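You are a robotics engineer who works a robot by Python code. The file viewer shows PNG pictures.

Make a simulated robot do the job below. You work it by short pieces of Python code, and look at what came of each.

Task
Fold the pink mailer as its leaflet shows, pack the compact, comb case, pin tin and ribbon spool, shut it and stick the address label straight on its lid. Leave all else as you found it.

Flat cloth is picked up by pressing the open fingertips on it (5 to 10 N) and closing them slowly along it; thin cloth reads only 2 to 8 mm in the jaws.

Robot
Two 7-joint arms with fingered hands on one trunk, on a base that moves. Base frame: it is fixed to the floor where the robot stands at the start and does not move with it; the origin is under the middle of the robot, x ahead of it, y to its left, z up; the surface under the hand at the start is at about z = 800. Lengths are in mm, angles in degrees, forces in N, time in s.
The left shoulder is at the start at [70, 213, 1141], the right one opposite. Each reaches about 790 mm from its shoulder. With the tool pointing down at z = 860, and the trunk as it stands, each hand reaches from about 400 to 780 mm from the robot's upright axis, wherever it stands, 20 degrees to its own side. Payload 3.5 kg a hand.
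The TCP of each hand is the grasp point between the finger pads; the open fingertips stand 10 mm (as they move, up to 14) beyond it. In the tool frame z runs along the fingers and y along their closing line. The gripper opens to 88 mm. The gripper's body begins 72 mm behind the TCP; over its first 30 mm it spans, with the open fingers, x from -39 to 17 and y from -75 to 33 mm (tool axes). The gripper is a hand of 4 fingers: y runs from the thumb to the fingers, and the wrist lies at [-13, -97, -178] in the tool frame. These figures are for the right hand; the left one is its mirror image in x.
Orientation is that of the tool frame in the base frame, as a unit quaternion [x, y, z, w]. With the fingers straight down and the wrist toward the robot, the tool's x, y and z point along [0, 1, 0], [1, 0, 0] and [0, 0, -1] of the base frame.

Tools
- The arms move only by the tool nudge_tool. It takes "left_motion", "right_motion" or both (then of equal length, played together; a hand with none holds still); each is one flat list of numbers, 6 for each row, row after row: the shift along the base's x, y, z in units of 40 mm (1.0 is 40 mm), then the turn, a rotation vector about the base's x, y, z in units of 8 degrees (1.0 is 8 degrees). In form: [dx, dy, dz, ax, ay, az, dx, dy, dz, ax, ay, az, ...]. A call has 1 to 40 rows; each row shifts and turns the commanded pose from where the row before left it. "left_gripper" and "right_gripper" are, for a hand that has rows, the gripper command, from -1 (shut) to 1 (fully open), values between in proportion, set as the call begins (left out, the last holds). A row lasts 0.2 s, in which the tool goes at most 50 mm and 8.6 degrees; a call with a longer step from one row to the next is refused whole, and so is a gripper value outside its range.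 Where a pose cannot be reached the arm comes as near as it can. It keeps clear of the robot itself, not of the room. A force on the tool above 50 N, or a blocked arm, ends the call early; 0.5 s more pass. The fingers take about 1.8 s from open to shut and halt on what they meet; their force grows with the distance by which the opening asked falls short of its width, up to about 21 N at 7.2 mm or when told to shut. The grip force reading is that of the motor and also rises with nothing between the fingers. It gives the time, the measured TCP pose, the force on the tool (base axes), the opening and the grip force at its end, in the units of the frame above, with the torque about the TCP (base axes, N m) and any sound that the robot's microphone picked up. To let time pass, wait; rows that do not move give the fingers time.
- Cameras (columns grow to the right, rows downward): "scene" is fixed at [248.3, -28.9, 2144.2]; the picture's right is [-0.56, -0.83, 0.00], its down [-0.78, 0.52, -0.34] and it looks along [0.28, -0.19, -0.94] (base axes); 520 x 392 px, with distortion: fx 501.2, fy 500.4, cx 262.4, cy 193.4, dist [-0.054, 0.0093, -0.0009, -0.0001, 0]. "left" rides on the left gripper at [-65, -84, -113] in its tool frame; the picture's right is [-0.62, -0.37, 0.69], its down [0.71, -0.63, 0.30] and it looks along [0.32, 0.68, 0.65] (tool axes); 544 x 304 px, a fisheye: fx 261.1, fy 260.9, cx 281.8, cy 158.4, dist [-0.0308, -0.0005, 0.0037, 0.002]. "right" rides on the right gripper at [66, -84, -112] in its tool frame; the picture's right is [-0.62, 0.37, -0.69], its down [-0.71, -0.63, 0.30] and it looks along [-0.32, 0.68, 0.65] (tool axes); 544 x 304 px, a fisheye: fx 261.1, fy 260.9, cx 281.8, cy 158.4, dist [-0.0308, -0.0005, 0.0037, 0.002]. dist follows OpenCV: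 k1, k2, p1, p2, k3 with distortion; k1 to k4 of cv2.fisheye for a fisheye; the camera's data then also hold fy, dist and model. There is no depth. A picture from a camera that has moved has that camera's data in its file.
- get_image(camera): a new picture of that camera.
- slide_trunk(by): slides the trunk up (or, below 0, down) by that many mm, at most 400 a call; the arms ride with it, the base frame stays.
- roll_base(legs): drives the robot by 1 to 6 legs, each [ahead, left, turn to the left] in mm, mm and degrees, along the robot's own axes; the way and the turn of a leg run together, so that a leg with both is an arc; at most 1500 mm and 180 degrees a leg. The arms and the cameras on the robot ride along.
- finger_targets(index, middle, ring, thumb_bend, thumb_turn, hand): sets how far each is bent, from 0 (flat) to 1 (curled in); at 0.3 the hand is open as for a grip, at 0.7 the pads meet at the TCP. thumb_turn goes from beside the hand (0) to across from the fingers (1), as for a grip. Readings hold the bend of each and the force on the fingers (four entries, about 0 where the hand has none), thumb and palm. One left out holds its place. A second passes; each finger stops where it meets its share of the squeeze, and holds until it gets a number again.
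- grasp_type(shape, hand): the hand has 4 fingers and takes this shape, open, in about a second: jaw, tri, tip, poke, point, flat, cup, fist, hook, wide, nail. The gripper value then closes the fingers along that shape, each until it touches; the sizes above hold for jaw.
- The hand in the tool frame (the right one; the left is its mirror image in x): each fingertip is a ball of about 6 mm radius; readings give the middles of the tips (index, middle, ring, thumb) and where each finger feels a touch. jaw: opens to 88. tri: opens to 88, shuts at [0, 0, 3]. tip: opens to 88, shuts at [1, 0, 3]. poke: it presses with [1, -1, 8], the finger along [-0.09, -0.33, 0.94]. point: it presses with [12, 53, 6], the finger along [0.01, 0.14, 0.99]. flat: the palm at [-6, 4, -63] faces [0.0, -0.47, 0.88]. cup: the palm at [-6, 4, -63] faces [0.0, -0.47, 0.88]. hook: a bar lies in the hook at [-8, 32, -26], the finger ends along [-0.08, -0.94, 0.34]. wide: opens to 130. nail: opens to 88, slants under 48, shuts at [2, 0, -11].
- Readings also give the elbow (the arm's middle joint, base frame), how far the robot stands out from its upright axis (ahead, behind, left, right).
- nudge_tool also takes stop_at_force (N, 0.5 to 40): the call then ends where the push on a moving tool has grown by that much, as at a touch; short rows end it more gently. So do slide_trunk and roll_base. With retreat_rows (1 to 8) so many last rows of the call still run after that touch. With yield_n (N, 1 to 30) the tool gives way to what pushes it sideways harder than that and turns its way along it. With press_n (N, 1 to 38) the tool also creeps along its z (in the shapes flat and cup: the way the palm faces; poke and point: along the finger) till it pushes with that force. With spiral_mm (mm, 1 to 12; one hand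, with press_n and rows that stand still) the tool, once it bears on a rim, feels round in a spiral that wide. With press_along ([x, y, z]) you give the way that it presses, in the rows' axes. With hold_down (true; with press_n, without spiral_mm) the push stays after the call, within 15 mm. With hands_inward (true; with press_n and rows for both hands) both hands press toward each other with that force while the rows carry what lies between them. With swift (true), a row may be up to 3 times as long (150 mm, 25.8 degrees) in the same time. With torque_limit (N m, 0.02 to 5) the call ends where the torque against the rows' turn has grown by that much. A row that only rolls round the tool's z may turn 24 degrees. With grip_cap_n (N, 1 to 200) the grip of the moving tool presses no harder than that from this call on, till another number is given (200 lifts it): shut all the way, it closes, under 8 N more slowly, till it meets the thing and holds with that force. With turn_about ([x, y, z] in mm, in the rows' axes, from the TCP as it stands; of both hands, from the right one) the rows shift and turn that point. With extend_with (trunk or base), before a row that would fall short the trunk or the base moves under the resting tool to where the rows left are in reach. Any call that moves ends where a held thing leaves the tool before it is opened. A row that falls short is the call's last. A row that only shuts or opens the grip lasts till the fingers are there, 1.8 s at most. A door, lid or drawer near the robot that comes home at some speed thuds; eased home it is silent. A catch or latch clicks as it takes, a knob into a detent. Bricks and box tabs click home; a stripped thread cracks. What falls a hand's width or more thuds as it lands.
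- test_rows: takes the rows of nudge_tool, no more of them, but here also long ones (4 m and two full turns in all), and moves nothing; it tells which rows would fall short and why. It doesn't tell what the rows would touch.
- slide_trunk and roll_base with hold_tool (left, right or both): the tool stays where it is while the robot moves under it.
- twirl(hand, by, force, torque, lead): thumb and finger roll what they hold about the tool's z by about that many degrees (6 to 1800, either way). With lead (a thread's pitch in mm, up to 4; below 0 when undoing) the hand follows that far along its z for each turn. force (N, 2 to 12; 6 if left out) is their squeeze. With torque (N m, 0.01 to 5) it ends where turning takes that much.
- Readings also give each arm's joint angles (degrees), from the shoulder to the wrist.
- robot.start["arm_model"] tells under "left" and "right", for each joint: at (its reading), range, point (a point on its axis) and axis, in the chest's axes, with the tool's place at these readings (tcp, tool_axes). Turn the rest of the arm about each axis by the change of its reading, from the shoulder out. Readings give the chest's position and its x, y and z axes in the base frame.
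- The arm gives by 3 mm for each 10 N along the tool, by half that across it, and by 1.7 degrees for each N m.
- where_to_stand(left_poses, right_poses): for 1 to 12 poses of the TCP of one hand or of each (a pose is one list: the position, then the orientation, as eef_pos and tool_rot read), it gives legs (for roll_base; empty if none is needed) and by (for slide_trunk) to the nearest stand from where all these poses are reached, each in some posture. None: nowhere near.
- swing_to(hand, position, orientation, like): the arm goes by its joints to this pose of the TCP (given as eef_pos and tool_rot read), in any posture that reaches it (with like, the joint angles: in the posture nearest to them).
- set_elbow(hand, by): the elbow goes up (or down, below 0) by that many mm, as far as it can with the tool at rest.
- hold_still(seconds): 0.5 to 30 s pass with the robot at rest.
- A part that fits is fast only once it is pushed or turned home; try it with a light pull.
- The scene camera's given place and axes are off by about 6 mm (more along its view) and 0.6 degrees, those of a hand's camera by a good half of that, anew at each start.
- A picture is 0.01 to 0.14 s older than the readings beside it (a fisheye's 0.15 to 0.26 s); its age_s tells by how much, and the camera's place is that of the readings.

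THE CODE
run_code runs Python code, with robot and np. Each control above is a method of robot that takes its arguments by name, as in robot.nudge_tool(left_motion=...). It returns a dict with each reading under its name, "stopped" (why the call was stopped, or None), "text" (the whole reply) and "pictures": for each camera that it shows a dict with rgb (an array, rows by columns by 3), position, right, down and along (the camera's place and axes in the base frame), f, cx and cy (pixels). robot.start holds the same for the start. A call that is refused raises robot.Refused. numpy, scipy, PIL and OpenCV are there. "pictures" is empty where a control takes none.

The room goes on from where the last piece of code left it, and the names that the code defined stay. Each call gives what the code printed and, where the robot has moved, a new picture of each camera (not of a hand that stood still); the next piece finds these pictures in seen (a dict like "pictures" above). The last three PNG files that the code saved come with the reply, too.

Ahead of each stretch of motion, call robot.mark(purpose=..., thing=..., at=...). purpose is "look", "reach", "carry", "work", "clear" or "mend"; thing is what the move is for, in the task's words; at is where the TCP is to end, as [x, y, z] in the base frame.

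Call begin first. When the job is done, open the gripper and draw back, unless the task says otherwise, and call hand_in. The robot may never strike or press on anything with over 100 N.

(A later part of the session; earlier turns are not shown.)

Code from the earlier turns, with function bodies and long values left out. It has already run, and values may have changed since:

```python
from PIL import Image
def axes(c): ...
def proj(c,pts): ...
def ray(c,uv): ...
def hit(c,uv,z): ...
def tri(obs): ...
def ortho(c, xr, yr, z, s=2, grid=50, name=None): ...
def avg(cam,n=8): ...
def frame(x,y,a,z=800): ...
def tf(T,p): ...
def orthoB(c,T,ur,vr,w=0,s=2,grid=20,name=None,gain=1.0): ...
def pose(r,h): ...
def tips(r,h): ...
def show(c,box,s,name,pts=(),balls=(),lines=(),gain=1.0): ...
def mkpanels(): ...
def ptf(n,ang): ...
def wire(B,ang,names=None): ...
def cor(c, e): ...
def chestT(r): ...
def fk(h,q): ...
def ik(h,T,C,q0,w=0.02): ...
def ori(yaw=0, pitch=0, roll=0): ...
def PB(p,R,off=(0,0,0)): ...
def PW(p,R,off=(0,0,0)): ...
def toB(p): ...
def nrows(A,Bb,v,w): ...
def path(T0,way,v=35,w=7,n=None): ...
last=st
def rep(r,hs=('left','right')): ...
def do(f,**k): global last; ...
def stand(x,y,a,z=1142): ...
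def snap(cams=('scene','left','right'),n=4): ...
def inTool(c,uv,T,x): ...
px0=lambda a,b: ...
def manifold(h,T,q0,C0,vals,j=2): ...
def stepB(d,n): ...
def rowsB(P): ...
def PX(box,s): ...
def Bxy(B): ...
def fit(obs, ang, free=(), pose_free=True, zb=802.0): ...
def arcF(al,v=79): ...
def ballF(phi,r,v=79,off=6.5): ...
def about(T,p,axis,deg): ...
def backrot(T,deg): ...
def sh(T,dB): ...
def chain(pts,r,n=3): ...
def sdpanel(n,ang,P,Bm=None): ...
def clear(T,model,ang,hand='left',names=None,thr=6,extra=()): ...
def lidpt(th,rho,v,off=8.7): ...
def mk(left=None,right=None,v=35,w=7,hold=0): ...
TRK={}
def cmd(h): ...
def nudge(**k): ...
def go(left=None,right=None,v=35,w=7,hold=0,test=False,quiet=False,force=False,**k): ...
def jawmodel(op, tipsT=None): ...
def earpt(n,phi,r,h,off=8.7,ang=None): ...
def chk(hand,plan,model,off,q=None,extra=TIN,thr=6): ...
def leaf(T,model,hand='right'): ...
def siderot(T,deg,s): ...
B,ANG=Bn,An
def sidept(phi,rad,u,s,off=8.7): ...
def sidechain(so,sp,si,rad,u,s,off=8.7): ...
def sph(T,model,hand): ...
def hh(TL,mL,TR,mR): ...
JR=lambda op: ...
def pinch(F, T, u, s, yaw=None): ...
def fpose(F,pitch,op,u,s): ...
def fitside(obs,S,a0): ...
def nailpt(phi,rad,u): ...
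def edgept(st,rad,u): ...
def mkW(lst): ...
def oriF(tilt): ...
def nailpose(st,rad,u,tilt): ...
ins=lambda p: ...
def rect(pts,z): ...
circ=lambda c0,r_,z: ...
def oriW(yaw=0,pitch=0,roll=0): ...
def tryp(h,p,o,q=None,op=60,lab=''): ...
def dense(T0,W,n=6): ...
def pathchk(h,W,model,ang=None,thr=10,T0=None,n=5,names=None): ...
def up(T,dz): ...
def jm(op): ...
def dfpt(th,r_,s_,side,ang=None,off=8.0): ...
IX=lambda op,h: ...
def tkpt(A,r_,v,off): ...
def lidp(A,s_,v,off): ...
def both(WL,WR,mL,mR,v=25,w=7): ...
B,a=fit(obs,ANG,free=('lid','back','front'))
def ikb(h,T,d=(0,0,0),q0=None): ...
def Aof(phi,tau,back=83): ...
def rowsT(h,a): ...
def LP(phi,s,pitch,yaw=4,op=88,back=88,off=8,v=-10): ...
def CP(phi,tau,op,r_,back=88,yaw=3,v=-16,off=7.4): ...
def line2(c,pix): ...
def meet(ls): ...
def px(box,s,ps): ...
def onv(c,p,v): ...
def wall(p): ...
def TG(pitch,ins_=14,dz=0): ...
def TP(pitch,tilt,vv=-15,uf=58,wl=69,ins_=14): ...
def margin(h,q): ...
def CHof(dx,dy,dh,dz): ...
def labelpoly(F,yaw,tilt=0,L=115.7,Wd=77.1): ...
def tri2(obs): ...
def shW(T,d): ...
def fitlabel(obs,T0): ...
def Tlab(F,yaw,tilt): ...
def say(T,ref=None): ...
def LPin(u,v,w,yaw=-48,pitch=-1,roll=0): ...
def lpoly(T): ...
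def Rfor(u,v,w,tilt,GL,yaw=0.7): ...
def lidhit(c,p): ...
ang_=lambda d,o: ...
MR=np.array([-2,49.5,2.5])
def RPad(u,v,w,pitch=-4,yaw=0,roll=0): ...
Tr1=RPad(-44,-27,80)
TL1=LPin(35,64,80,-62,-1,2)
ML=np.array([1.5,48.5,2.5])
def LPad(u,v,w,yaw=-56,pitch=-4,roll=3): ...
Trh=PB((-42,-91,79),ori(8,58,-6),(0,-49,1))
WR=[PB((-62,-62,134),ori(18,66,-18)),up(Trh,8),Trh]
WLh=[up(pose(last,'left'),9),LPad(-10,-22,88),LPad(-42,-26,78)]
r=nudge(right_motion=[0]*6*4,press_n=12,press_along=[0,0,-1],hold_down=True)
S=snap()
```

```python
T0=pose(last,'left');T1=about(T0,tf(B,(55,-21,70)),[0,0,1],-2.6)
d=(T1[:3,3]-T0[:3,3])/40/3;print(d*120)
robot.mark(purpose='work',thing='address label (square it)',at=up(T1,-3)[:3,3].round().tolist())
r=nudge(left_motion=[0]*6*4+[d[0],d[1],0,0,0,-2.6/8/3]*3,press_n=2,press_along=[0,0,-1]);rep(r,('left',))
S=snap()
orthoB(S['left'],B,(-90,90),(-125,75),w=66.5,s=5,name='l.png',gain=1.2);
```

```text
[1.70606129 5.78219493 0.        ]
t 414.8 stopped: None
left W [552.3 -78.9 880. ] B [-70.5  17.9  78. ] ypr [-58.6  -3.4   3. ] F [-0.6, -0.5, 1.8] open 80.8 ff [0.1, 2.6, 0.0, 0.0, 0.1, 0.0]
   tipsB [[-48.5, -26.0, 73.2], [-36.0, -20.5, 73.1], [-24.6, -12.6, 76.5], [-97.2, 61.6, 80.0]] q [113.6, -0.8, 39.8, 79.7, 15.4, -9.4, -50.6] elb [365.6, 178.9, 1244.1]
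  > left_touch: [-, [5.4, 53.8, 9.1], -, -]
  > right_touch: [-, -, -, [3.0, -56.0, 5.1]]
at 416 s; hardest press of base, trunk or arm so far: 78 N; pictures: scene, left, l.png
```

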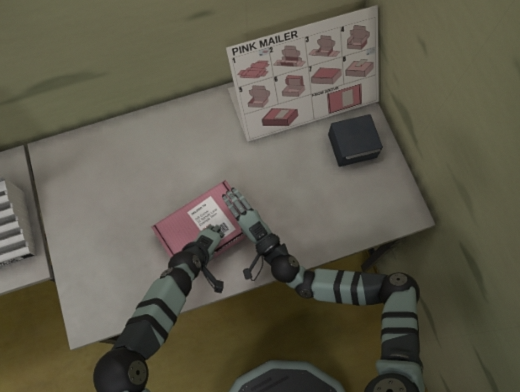

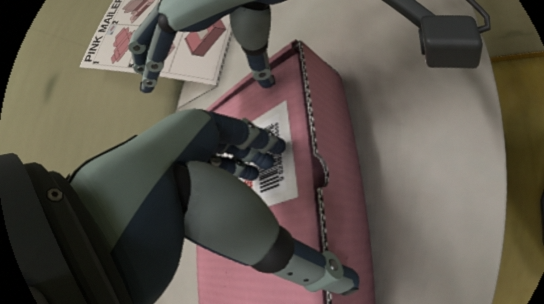

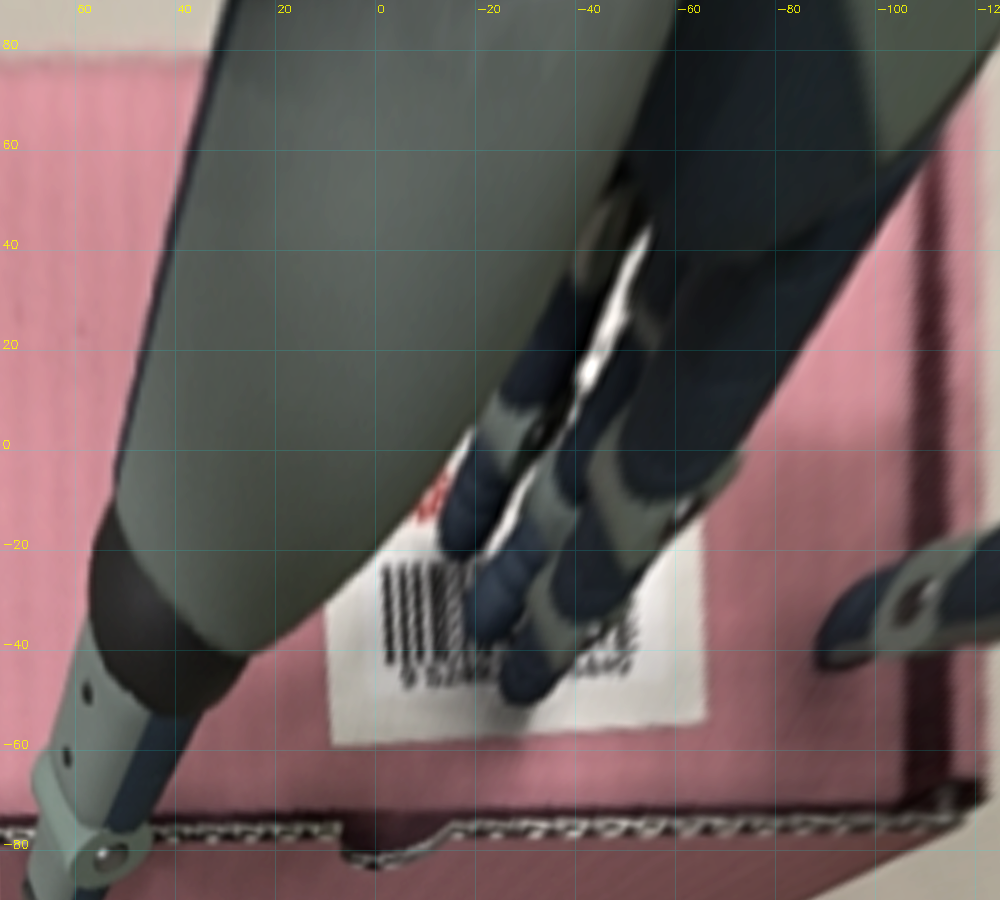

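```python
T0=pose(last,'left');p0=toB(tf(T0,ML));print(p0.round(1))
def LQ(u,v):
    T=T0.copy();T[:3,3]+=B[:3,:3]@np.array([u-p0[0],v-p0[1],0.02*(u-p0[0])]);return T
W=[LQ(*p) for p in[(44,-20),(46,4),(-46,0),(-44,-50),(38,-45)]]
TRK['left']=T0.copy()
a,hs,n=mk(W,None,13,7,0);print(n,robot.test_rows(**a)['text'].split('\n')[0])
print([round(hh(T,jm(88),pose(last,'right'),jm(88))) for T in W],[clear(T,jm(88),ANG,'left',thr=3,names=['front','spL']) for T in dense(T0,W,4) if clear(T,jm(88),ANG,'left',thr=3,names=['front','spL'])])
print([ikb('left',T,q0=last['left_joint angles'])[0] for T in W])
```

```text
[-44.  -22.4  72.7]
26 every row is in reach
[58, 81, 71, 22, 33] []
[[101, -8, 34, 43, 12, -31, -55], [103, -4, 34, 48, 11, -29, -57], [114, 2, 39, 83, 14, -9, -52], [112, -6, 41, 73, 17, -12, -49], [100, -12, 33, 39, 13, -32, -53]]
at 418 s; hardest press of base, trunk or arm so far: 78 N; pictures: scene, right
```

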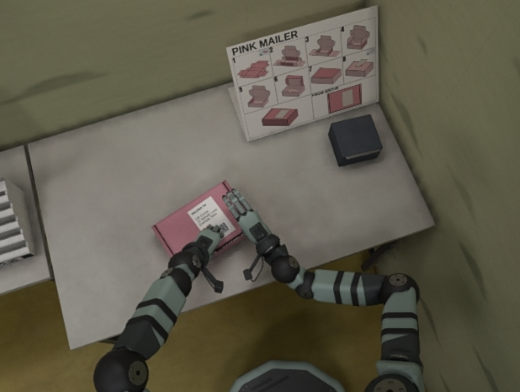

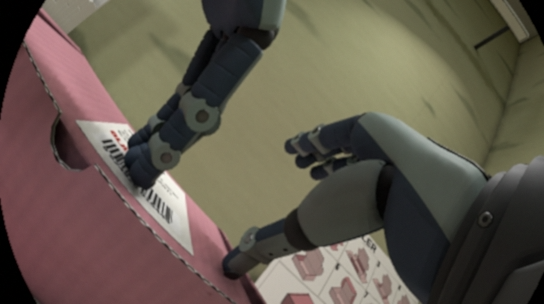

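```python
robot.mark(purpose='work',thing='address label (rub it down)',at=W[-1][:3,3].round().tolist())
a,hs,n=mk(W[:1],None,13,7,0)
r=nudge(left_motion=[0]*18+a['left_motion'],press_n=8,press_along=[0,0,-1]);rep(r)
S=snap()
orthoB(S['left'],B,(-90,90),(-125,75),w=67,s=5,name='l.png',gain=1.2);
```

```text
t 420.9 stopped: None
left W [640.1 -77.2 882.2] B [17.3 19.7 80.2] ypr [-58.9  -2.9   2.9] F [-2.7, 0.2, 7.8] open 85.2 ff [0.1, 8.5, 0.0, 0.0, 0.0, 0.0]
   tipsB [[39.1, -24.3, 75.9], [51.5, -17.8, 74.9], [63.1, -11.0, 79.2], [-9.2, 63.5, 81.7]] q [101.8, -7.5, 34.6, 45.2, 11.9, -29.8, -55.4] elb [370.1, 146.7, 1182.1]
right W [ 605.5 -182.3  913.3] B [-17.2 -85.4 111.3] ypr [ 7.9 58.2 -6.2] F [1.2, -0.9, 10.4] open 85.7 ff [0.0, 0.0, 0.0, 0.0, 11.3, 0.1]
   tipsB [[9.8, -76.9, 152.4], [12.3, -91.1, 152.9], [10.2, -105.4, 154.8], [-37.9, -89.5, 72.3]] q [46.7, 41.2, 95.8, 96.6, -50.4, 27.2, -136.0] elb [202.9, -383.8, 983.2]
  > left_touch: [-, [5.9, 53.3, 8.6], -, -]
  > right_touch: [-, -, -, [2.9, -50.8, 4.3]]
at 421 s; hardest press of base, trunk or arm so far: 78 N; pictures: scene, left, l.png
```

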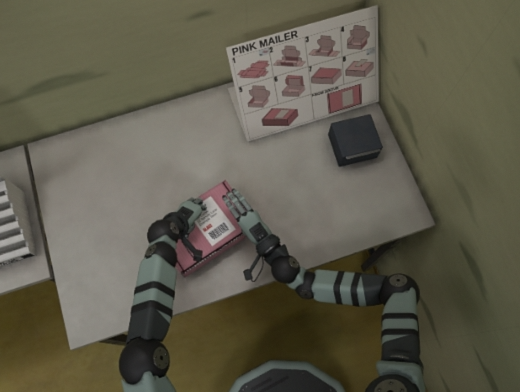

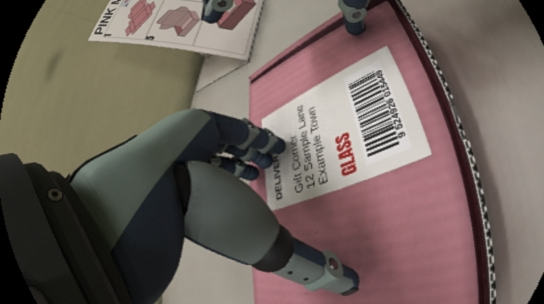

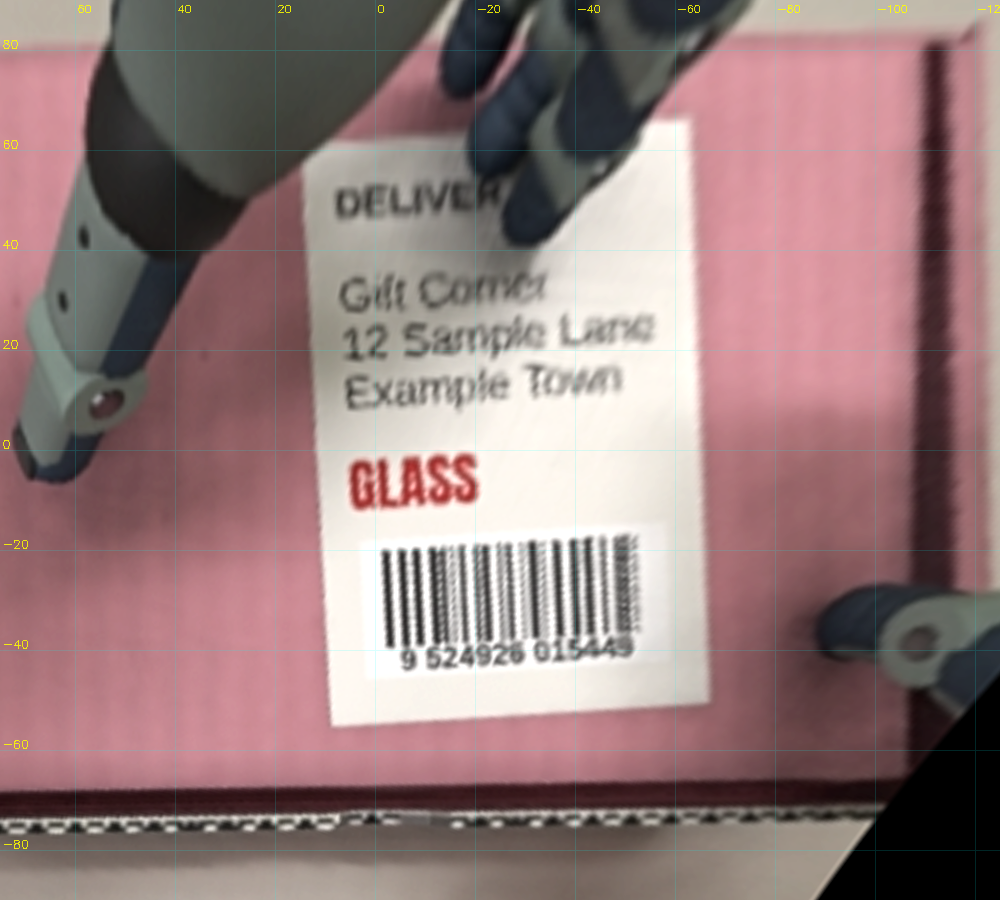

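```python
T0=pose(last,'left');p0=toB(tf(T0,ML));print(p0.round(1))
W=[LQ(*p) for p in[(43,1),(-52,-3),(-48,-53),(39,-48),(-8,-28)]]
TRK['left']=T0.copy()
a,hs,n=mk(W,None,14,7,0);t=robot.test_rows(**a)['text'].split('\n')[0];print(n,t)
hhs=[round(hh(T,jm(88),pose(last,'right'),jm(88))) for T in dense(T0,W,3)];print(hhs,[ikb('left',T,q0=last['left_joint angles'])[0] for T in W])
if 'every row' in t and min(hhs)>12:
    r=nudge(**a,press_n=8,press_along=[0,0,-1]);rep(r)
    S=snap()
    show(S['scene'],(145,170,265,285),8,'s.png',gain=1.3)
```

```text
[ 43.7 -20.8  75.4]
22 every row is in reach
[62, 70, 77, 76, 71, 66, 50, 35, 18, 25, 28, 29, 35, 43, 50] [[103, -4, 34, 49, 11, -29, -57], [115, 2, 37, 84, 13, -8, -51], [112, -6, 40, 74, 15, -11, -48], [98, -13, 34, 36, 13, -33, -54], [109, -4, 37, 65, 13, -18, -52]]
t 425.8 stopped: None
left W [592.  -84.3 880.2] B [-30.8  12.6  78.2] ypr [-58.3  -2.8   3.2] F [2.2, -0.9, 6.7] open 80.9 ff [0.0, 7.2, 0.0, 0.0, 0.1, 0.0]
   tipsB [[-8.5, -31.2, 74.0], [6.3, -23.5, 73.0], [15.3, -17.7, 77.4], [-57.0, 55.5, 80.1]] q [110.1, -4.6, 35.6, 66.9, 11.6, -16.7, -50.3] elb [368.6, 158.5, 1221.9]
right W [ 605.7 -182.4  913.3] B [-17.  -85.5 111.3] ypr [ 7.9 58.2 -6.2] F [0.8, -1.1, 12.8] open 85.7 ff [0.0, 0.0, 0.1, 0.1, 12.3, 0.1]
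   tipsB [[10.0, -77.0, 152.4], [12.5, -91.2, 152.9], [10.4, -105.5, 154.8], [-37.7, -89.6, 72.3]] q [46.7, 41.3, 95.8, 96.8, -50.4, 27.3, -136.0] elb [202.9, -383.8, 983.2]
  > left_touch: [-, [10.0, 52.5, 9.5], -, -]
  > right_touch: [-, -, -, [3.2, -51.2, 3.5]]
at 426 s; hardest press of base, trunk or arm so far: 78 N; pictures: scene, left, s.png
```

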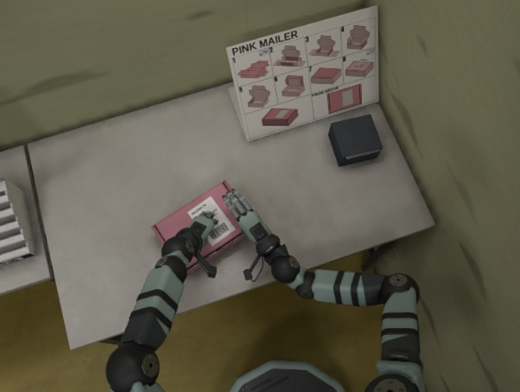

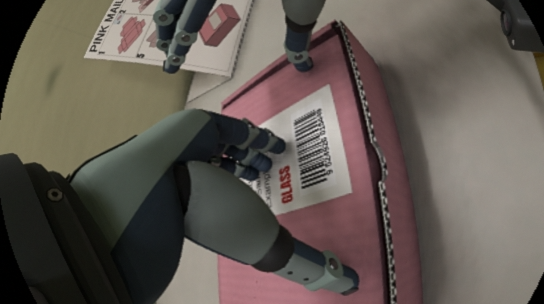

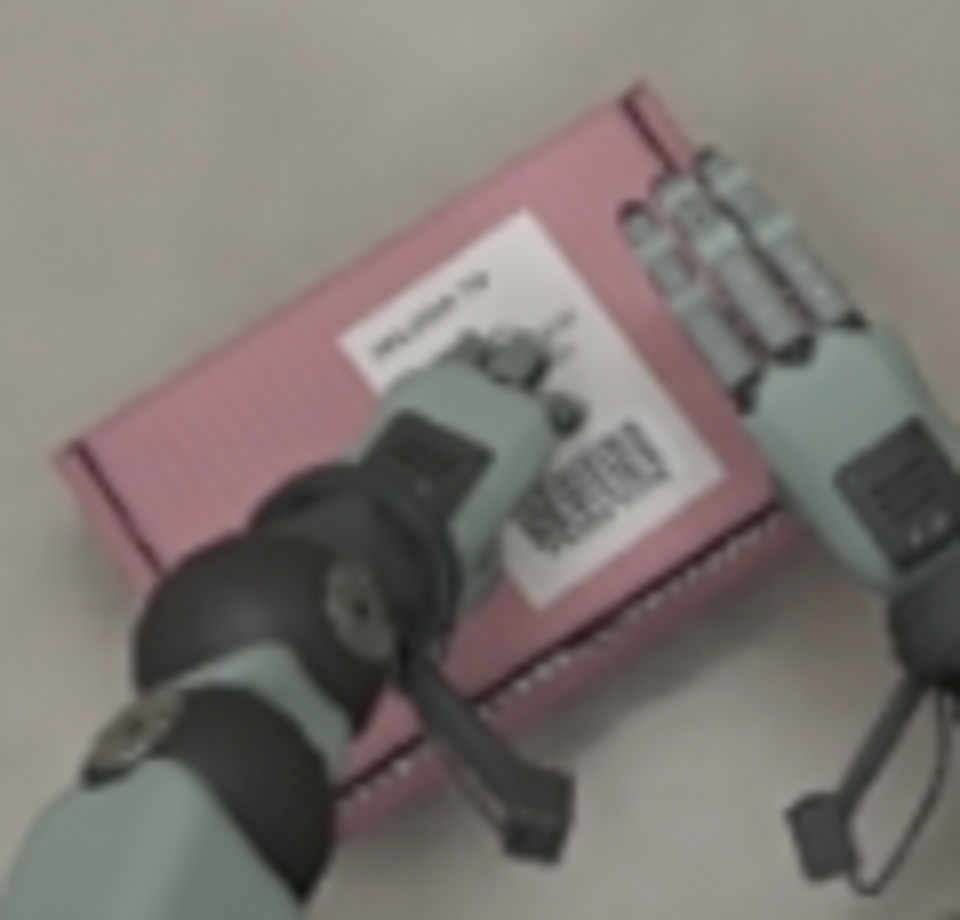

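```python
TRK.clear()
L0=pose(last,'left');R0=pose(last,'right')
WLc=[up(L0,22),PB((-75,150,175),ori(-58,8,2))];WRc=[up(R0,24),PB((-75,-215,205),ori(10,50,-4))]
both(WLc,WRc,jm(88),jm(88),v=25)
pathchk('left',WLc,jm(88),thr=3,n=3,T0=up(L0,8));pathchk('right',WRc,jm(88),thr=3,n=3,T0=up(R0,8))
robot.mark(purpose='clear',thing='pink mailer',at=WLc[-1][:3,3].round().tolist())
r=go(left=WLc,right=WRc,v=25,left_gripper=1,right_gripper=1)
S=snap()
Image.fromarray(S['scene']['rgb']).resize((1040,784),Image.BICUBIC).save('s2.png')
orthoB(S['scene'],B,(-100,100),(-130,130),w=68,s=4,name='s.png',gain=1.4,grid=0)
show(S['left'],(200,0,544,304),3,'l.png',gain=1.2);
```

```text
hand-hand [52, 88, 124, 159, 195, 230, 266, 302]
left 0.6666666666666666 [592. -84. 902.] [112.  -5.  36.  66.  12. -19. -50.] 0.0 elb [ 361.  163. 1235.] []
left 1.6666666666666667 [548.  53. 977.] [132.  26.  30. 104.   3.  -8. -60.] 0.0 elb [ 315.  326. 1310.] []
right 0.0 [ 606. -182.  927.] [  48.   42.   96.   98.  -49.   29. -136.] 0.0 elb [ 203. -385.  988.] ['thumb/lid:3o']
right 0.6666666666666666 [ 606. -182.  937.] [  49.   43.   97.  100.  -48.   30. -136.] 0.0 elb [ 203. -388.  992.] []
right 1.6666666666666667 [ 547. -312. 1007.] [  58.   77.  103.  116.  -17.   24. -107.] 0.0 elb [  96. -480. 1101.] []
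t 429.0 stopped: None
left W [544.4  57.1 974.1] B [-78.6 153.9 172.1] ypr [-58.3   6.8   1.8] F [0.4, 0.2, 0.7] open 85.1 ff [0.1, 0.0, 0.1, 0.1, 0.0, 0.0]
   tipsB [[-56.4, 110.1, 176.2], [-44.7, 115.5, 174.2], [-32.8, 124.0, 179.0], [-105.6, 196.8, 164.7]] q [133.4, 26.8, 30.2, 105.3, 4.2, -7.8, -60.3] elb [312.5, 328.3, 1310.4]
right W [ 547.  -312.1  997.7] B [ -75.5 -215.3  195.7] ypr [10.2 49.6 -4.2] F [-0.1, -0.4, 0.2] open 85.5 ff [0.0, 0.0, 0.1, 0.1, 0.0, 0.0]
   tipsB [[-43.3, -204.6, 232.2], [-39.7, -218.6, 232.3], [-40.5, -233.0, 234.5], [-106.8, -220.7, 157.3]] q [59.4, 77.3, 99.7, 116.8, -18.6, 24.0, -107.5] elb [98.3, -479.0, 1101.3]
at 429 s; hardest press of base, trunk or arm so far: 78 N; pictures: scene, right, left, s2.png, s.png, l.png
```

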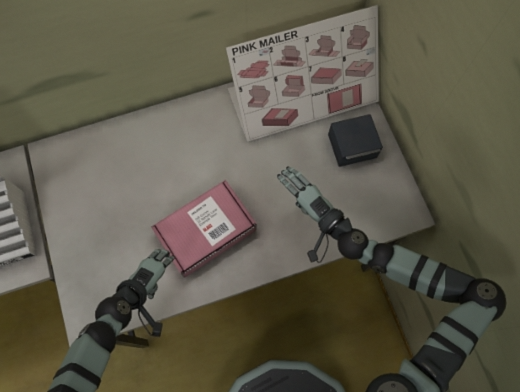

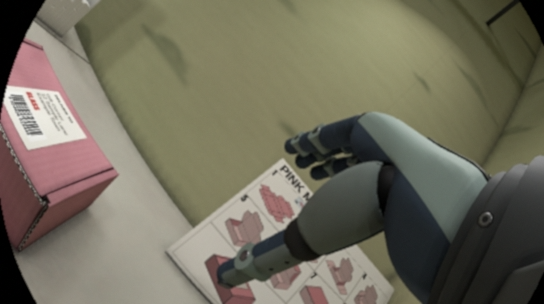

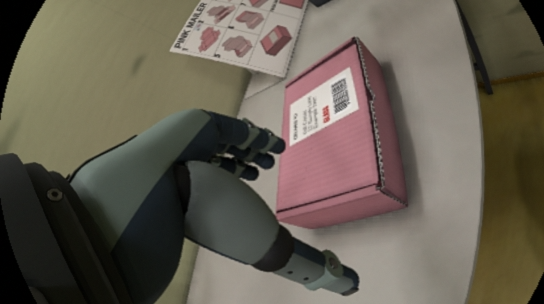

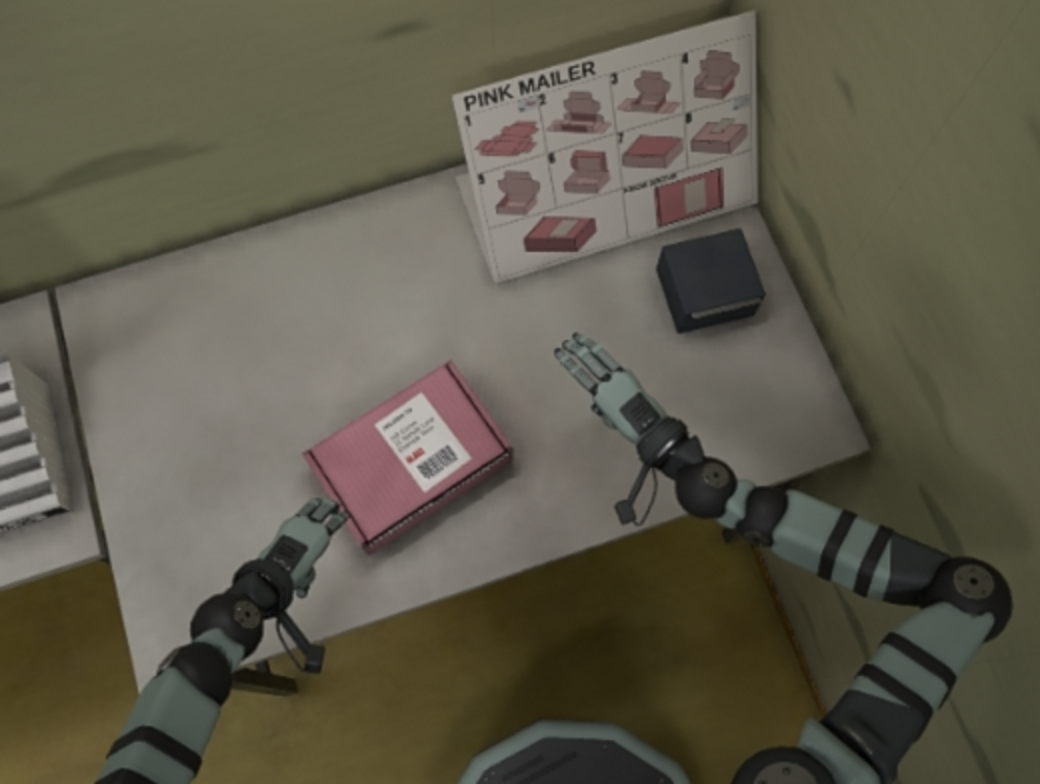

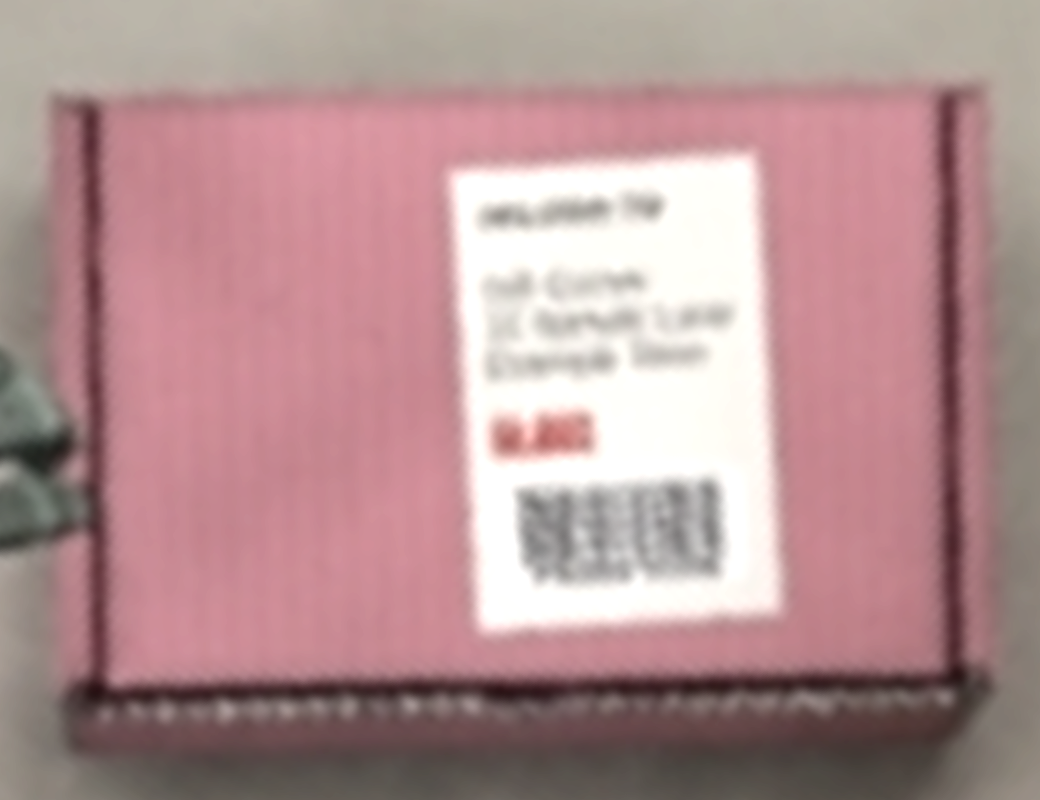

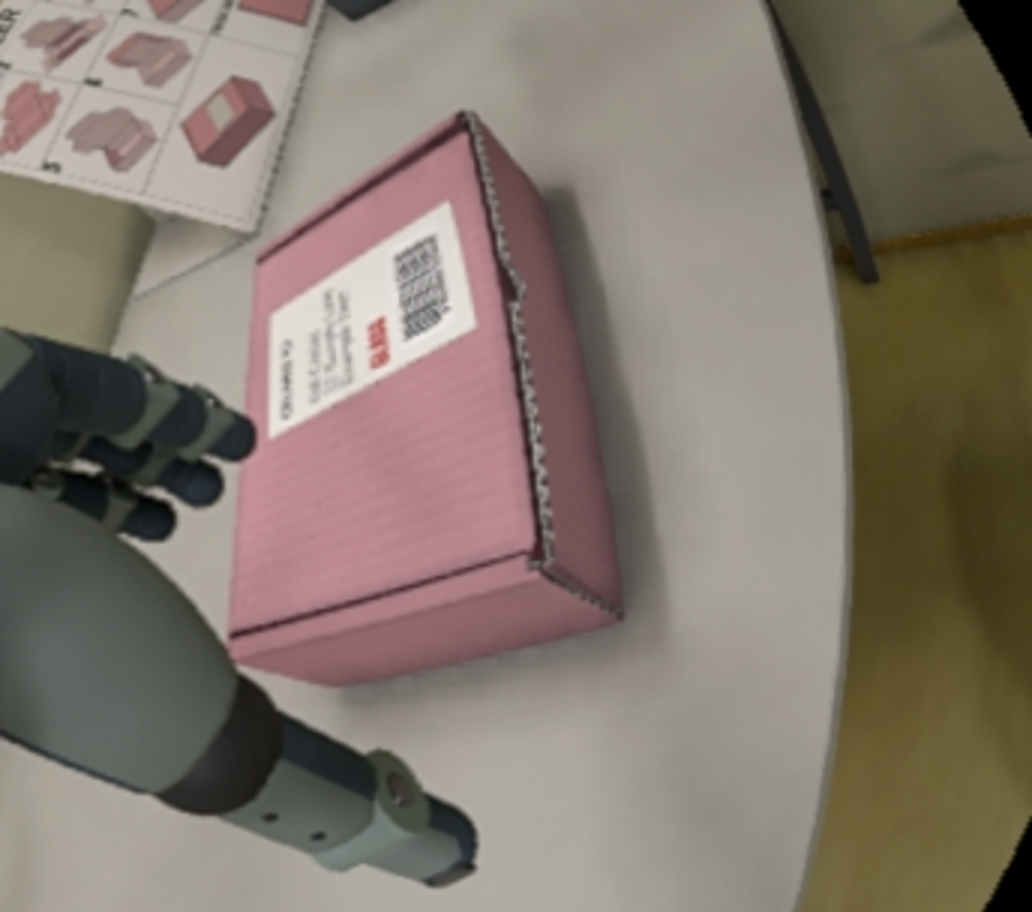

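```python
S0=S
r=do(robot.hold_still,seconds=4);print(r['stopped'],[l for l in r['text'].split('\n') if 'heard' in l], r['left_ft_force'],r['right_ft_force'])
S=snap()
a0=robot.start['pictures']['scene']['rgb'];a1=S['scene']['rgb']
Image.fromarray(np.hstack([a0,a1])).resize((1560,588),Image.BICUBIC).save('s2.png')
d=np.abs(S['left']['rgb'].astype(float)-S0['left']['rgb'].astype(float))[30:230,270:420];print('change in box view',d.mean().round(2),d.max())
show(S['right'],(0,30,140,270),4,'r.png',gain=1.2)
Q=np.array([lidhit(S['left'],p) for p in px((200,0),3,[(270,438),(271,314),(448,200),(478,330)])]);E=np.array([lidhit(S['left'],p) for p in px((200,0),3,[(233,632),(257,265),(468,130),(533,549)])])
print(Q.round(1),E.round(1))
f=lambda Q:np.mean([ang_(Q[0]-Q[1],90),ang_(Q[3]-Q[2],90),ang_(Q[0]-Q[3],0),ang_(Q[1]-Q[2],0)])
print('label',f(Q),'lid',f(E))
```

```text
None [] [0.8, 0.4, 0.0] [0.5, -0.3, 0.4]
change in box view 4.42 68.0
[[ 56.   17.   68.6]
 [ 61.6 -59.5  68.7]
 [-51.9 -64.7  66.4]
 [-57.7  13.1  66.3]] [[  70.8  106.2   68.9]
 [  76.5 -104.1   69.1]
 [ -69.1 -103.6   66. ]
 [ -70.4  105.3   66. ]]
label 3.25 lid 0.5499999999999999
at 433 s; hardest press of base, trunk or arm so far: 78 N; pictures: scene, right, s2.png, r.png
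```

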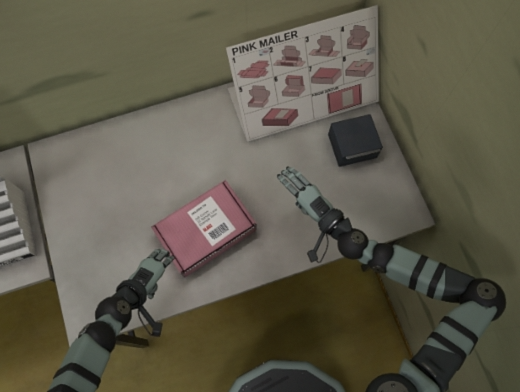

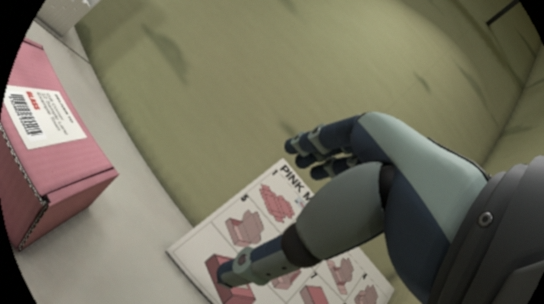

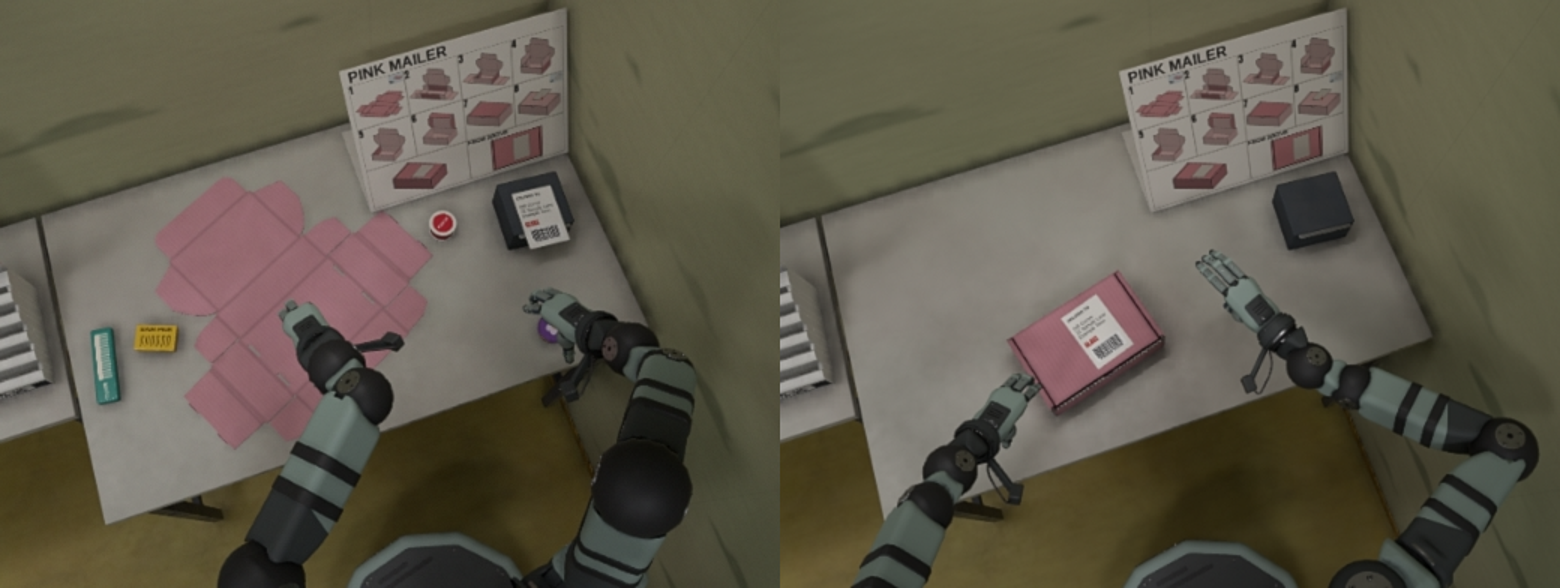

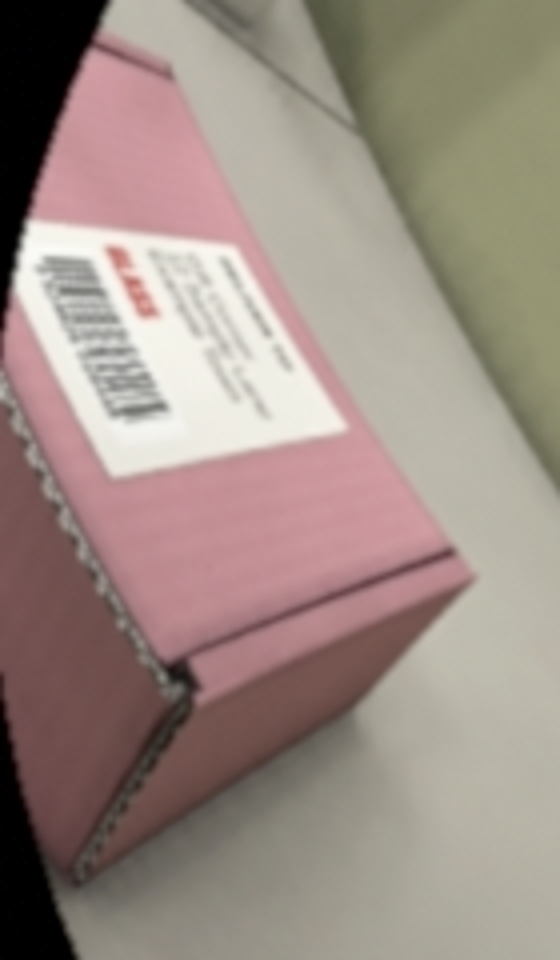

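```python
S1=S
r=do(robot.hold_still,seconds=5)
S=snap()
for k_,sl in(('left',np.s_[30:230,270:420]),('right',np.s_[40:250,10:130]),('scene',np.s_[175:280,150:260])):
    d=np.abs(S[k_]['rgb'].astype(float)-S1[k_]['rgb'].astype(float))[sl];print(k_,d.mean().round(2),d.max())
Image.fromarray(np.hstack([show(x['left'],(270,25,420,235),3,None,gain=1.2) for x in(S0,S1,S)])).save('l.png')
```

```text
left 0.63 24.0
right 2.53 8.0
scene 0.43 9.0
at 438 s; hardest press of base, trunk or arm so far: 78 N; pictures: scene, l.png
```

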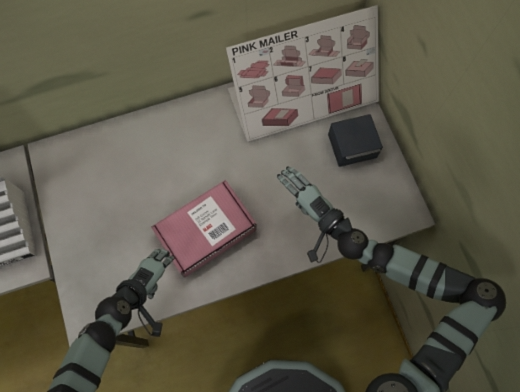

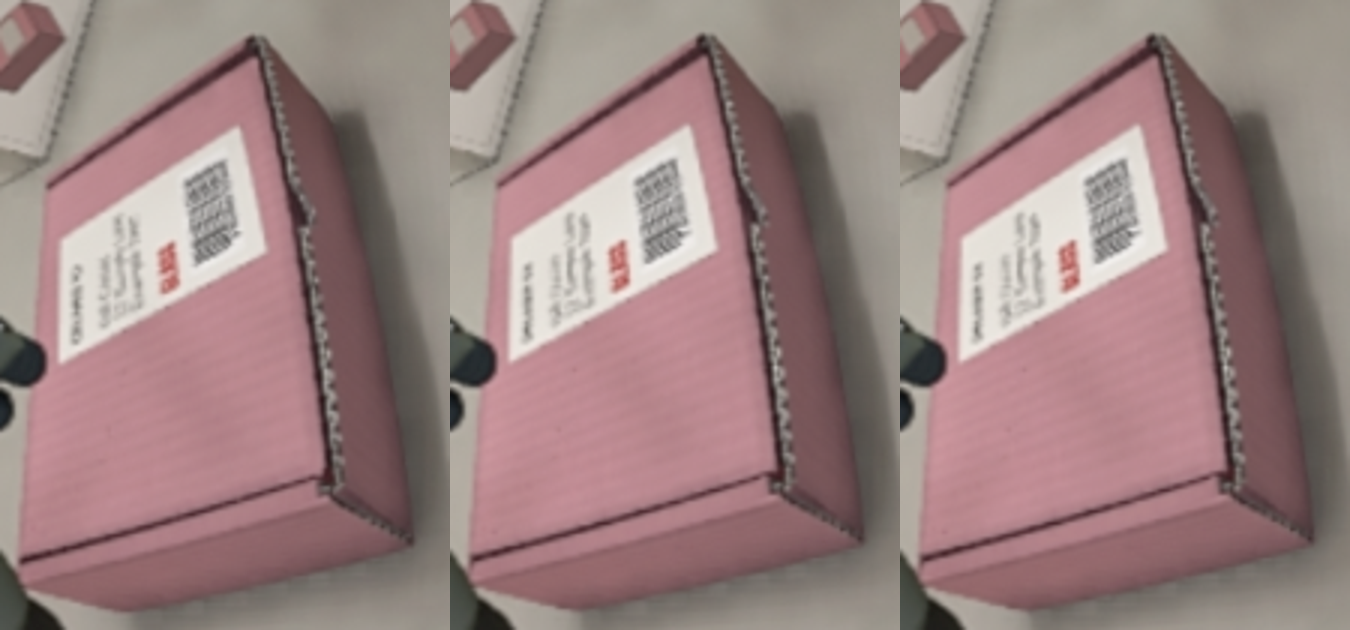

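Request:
hand_in()

```text
Handed in.
```

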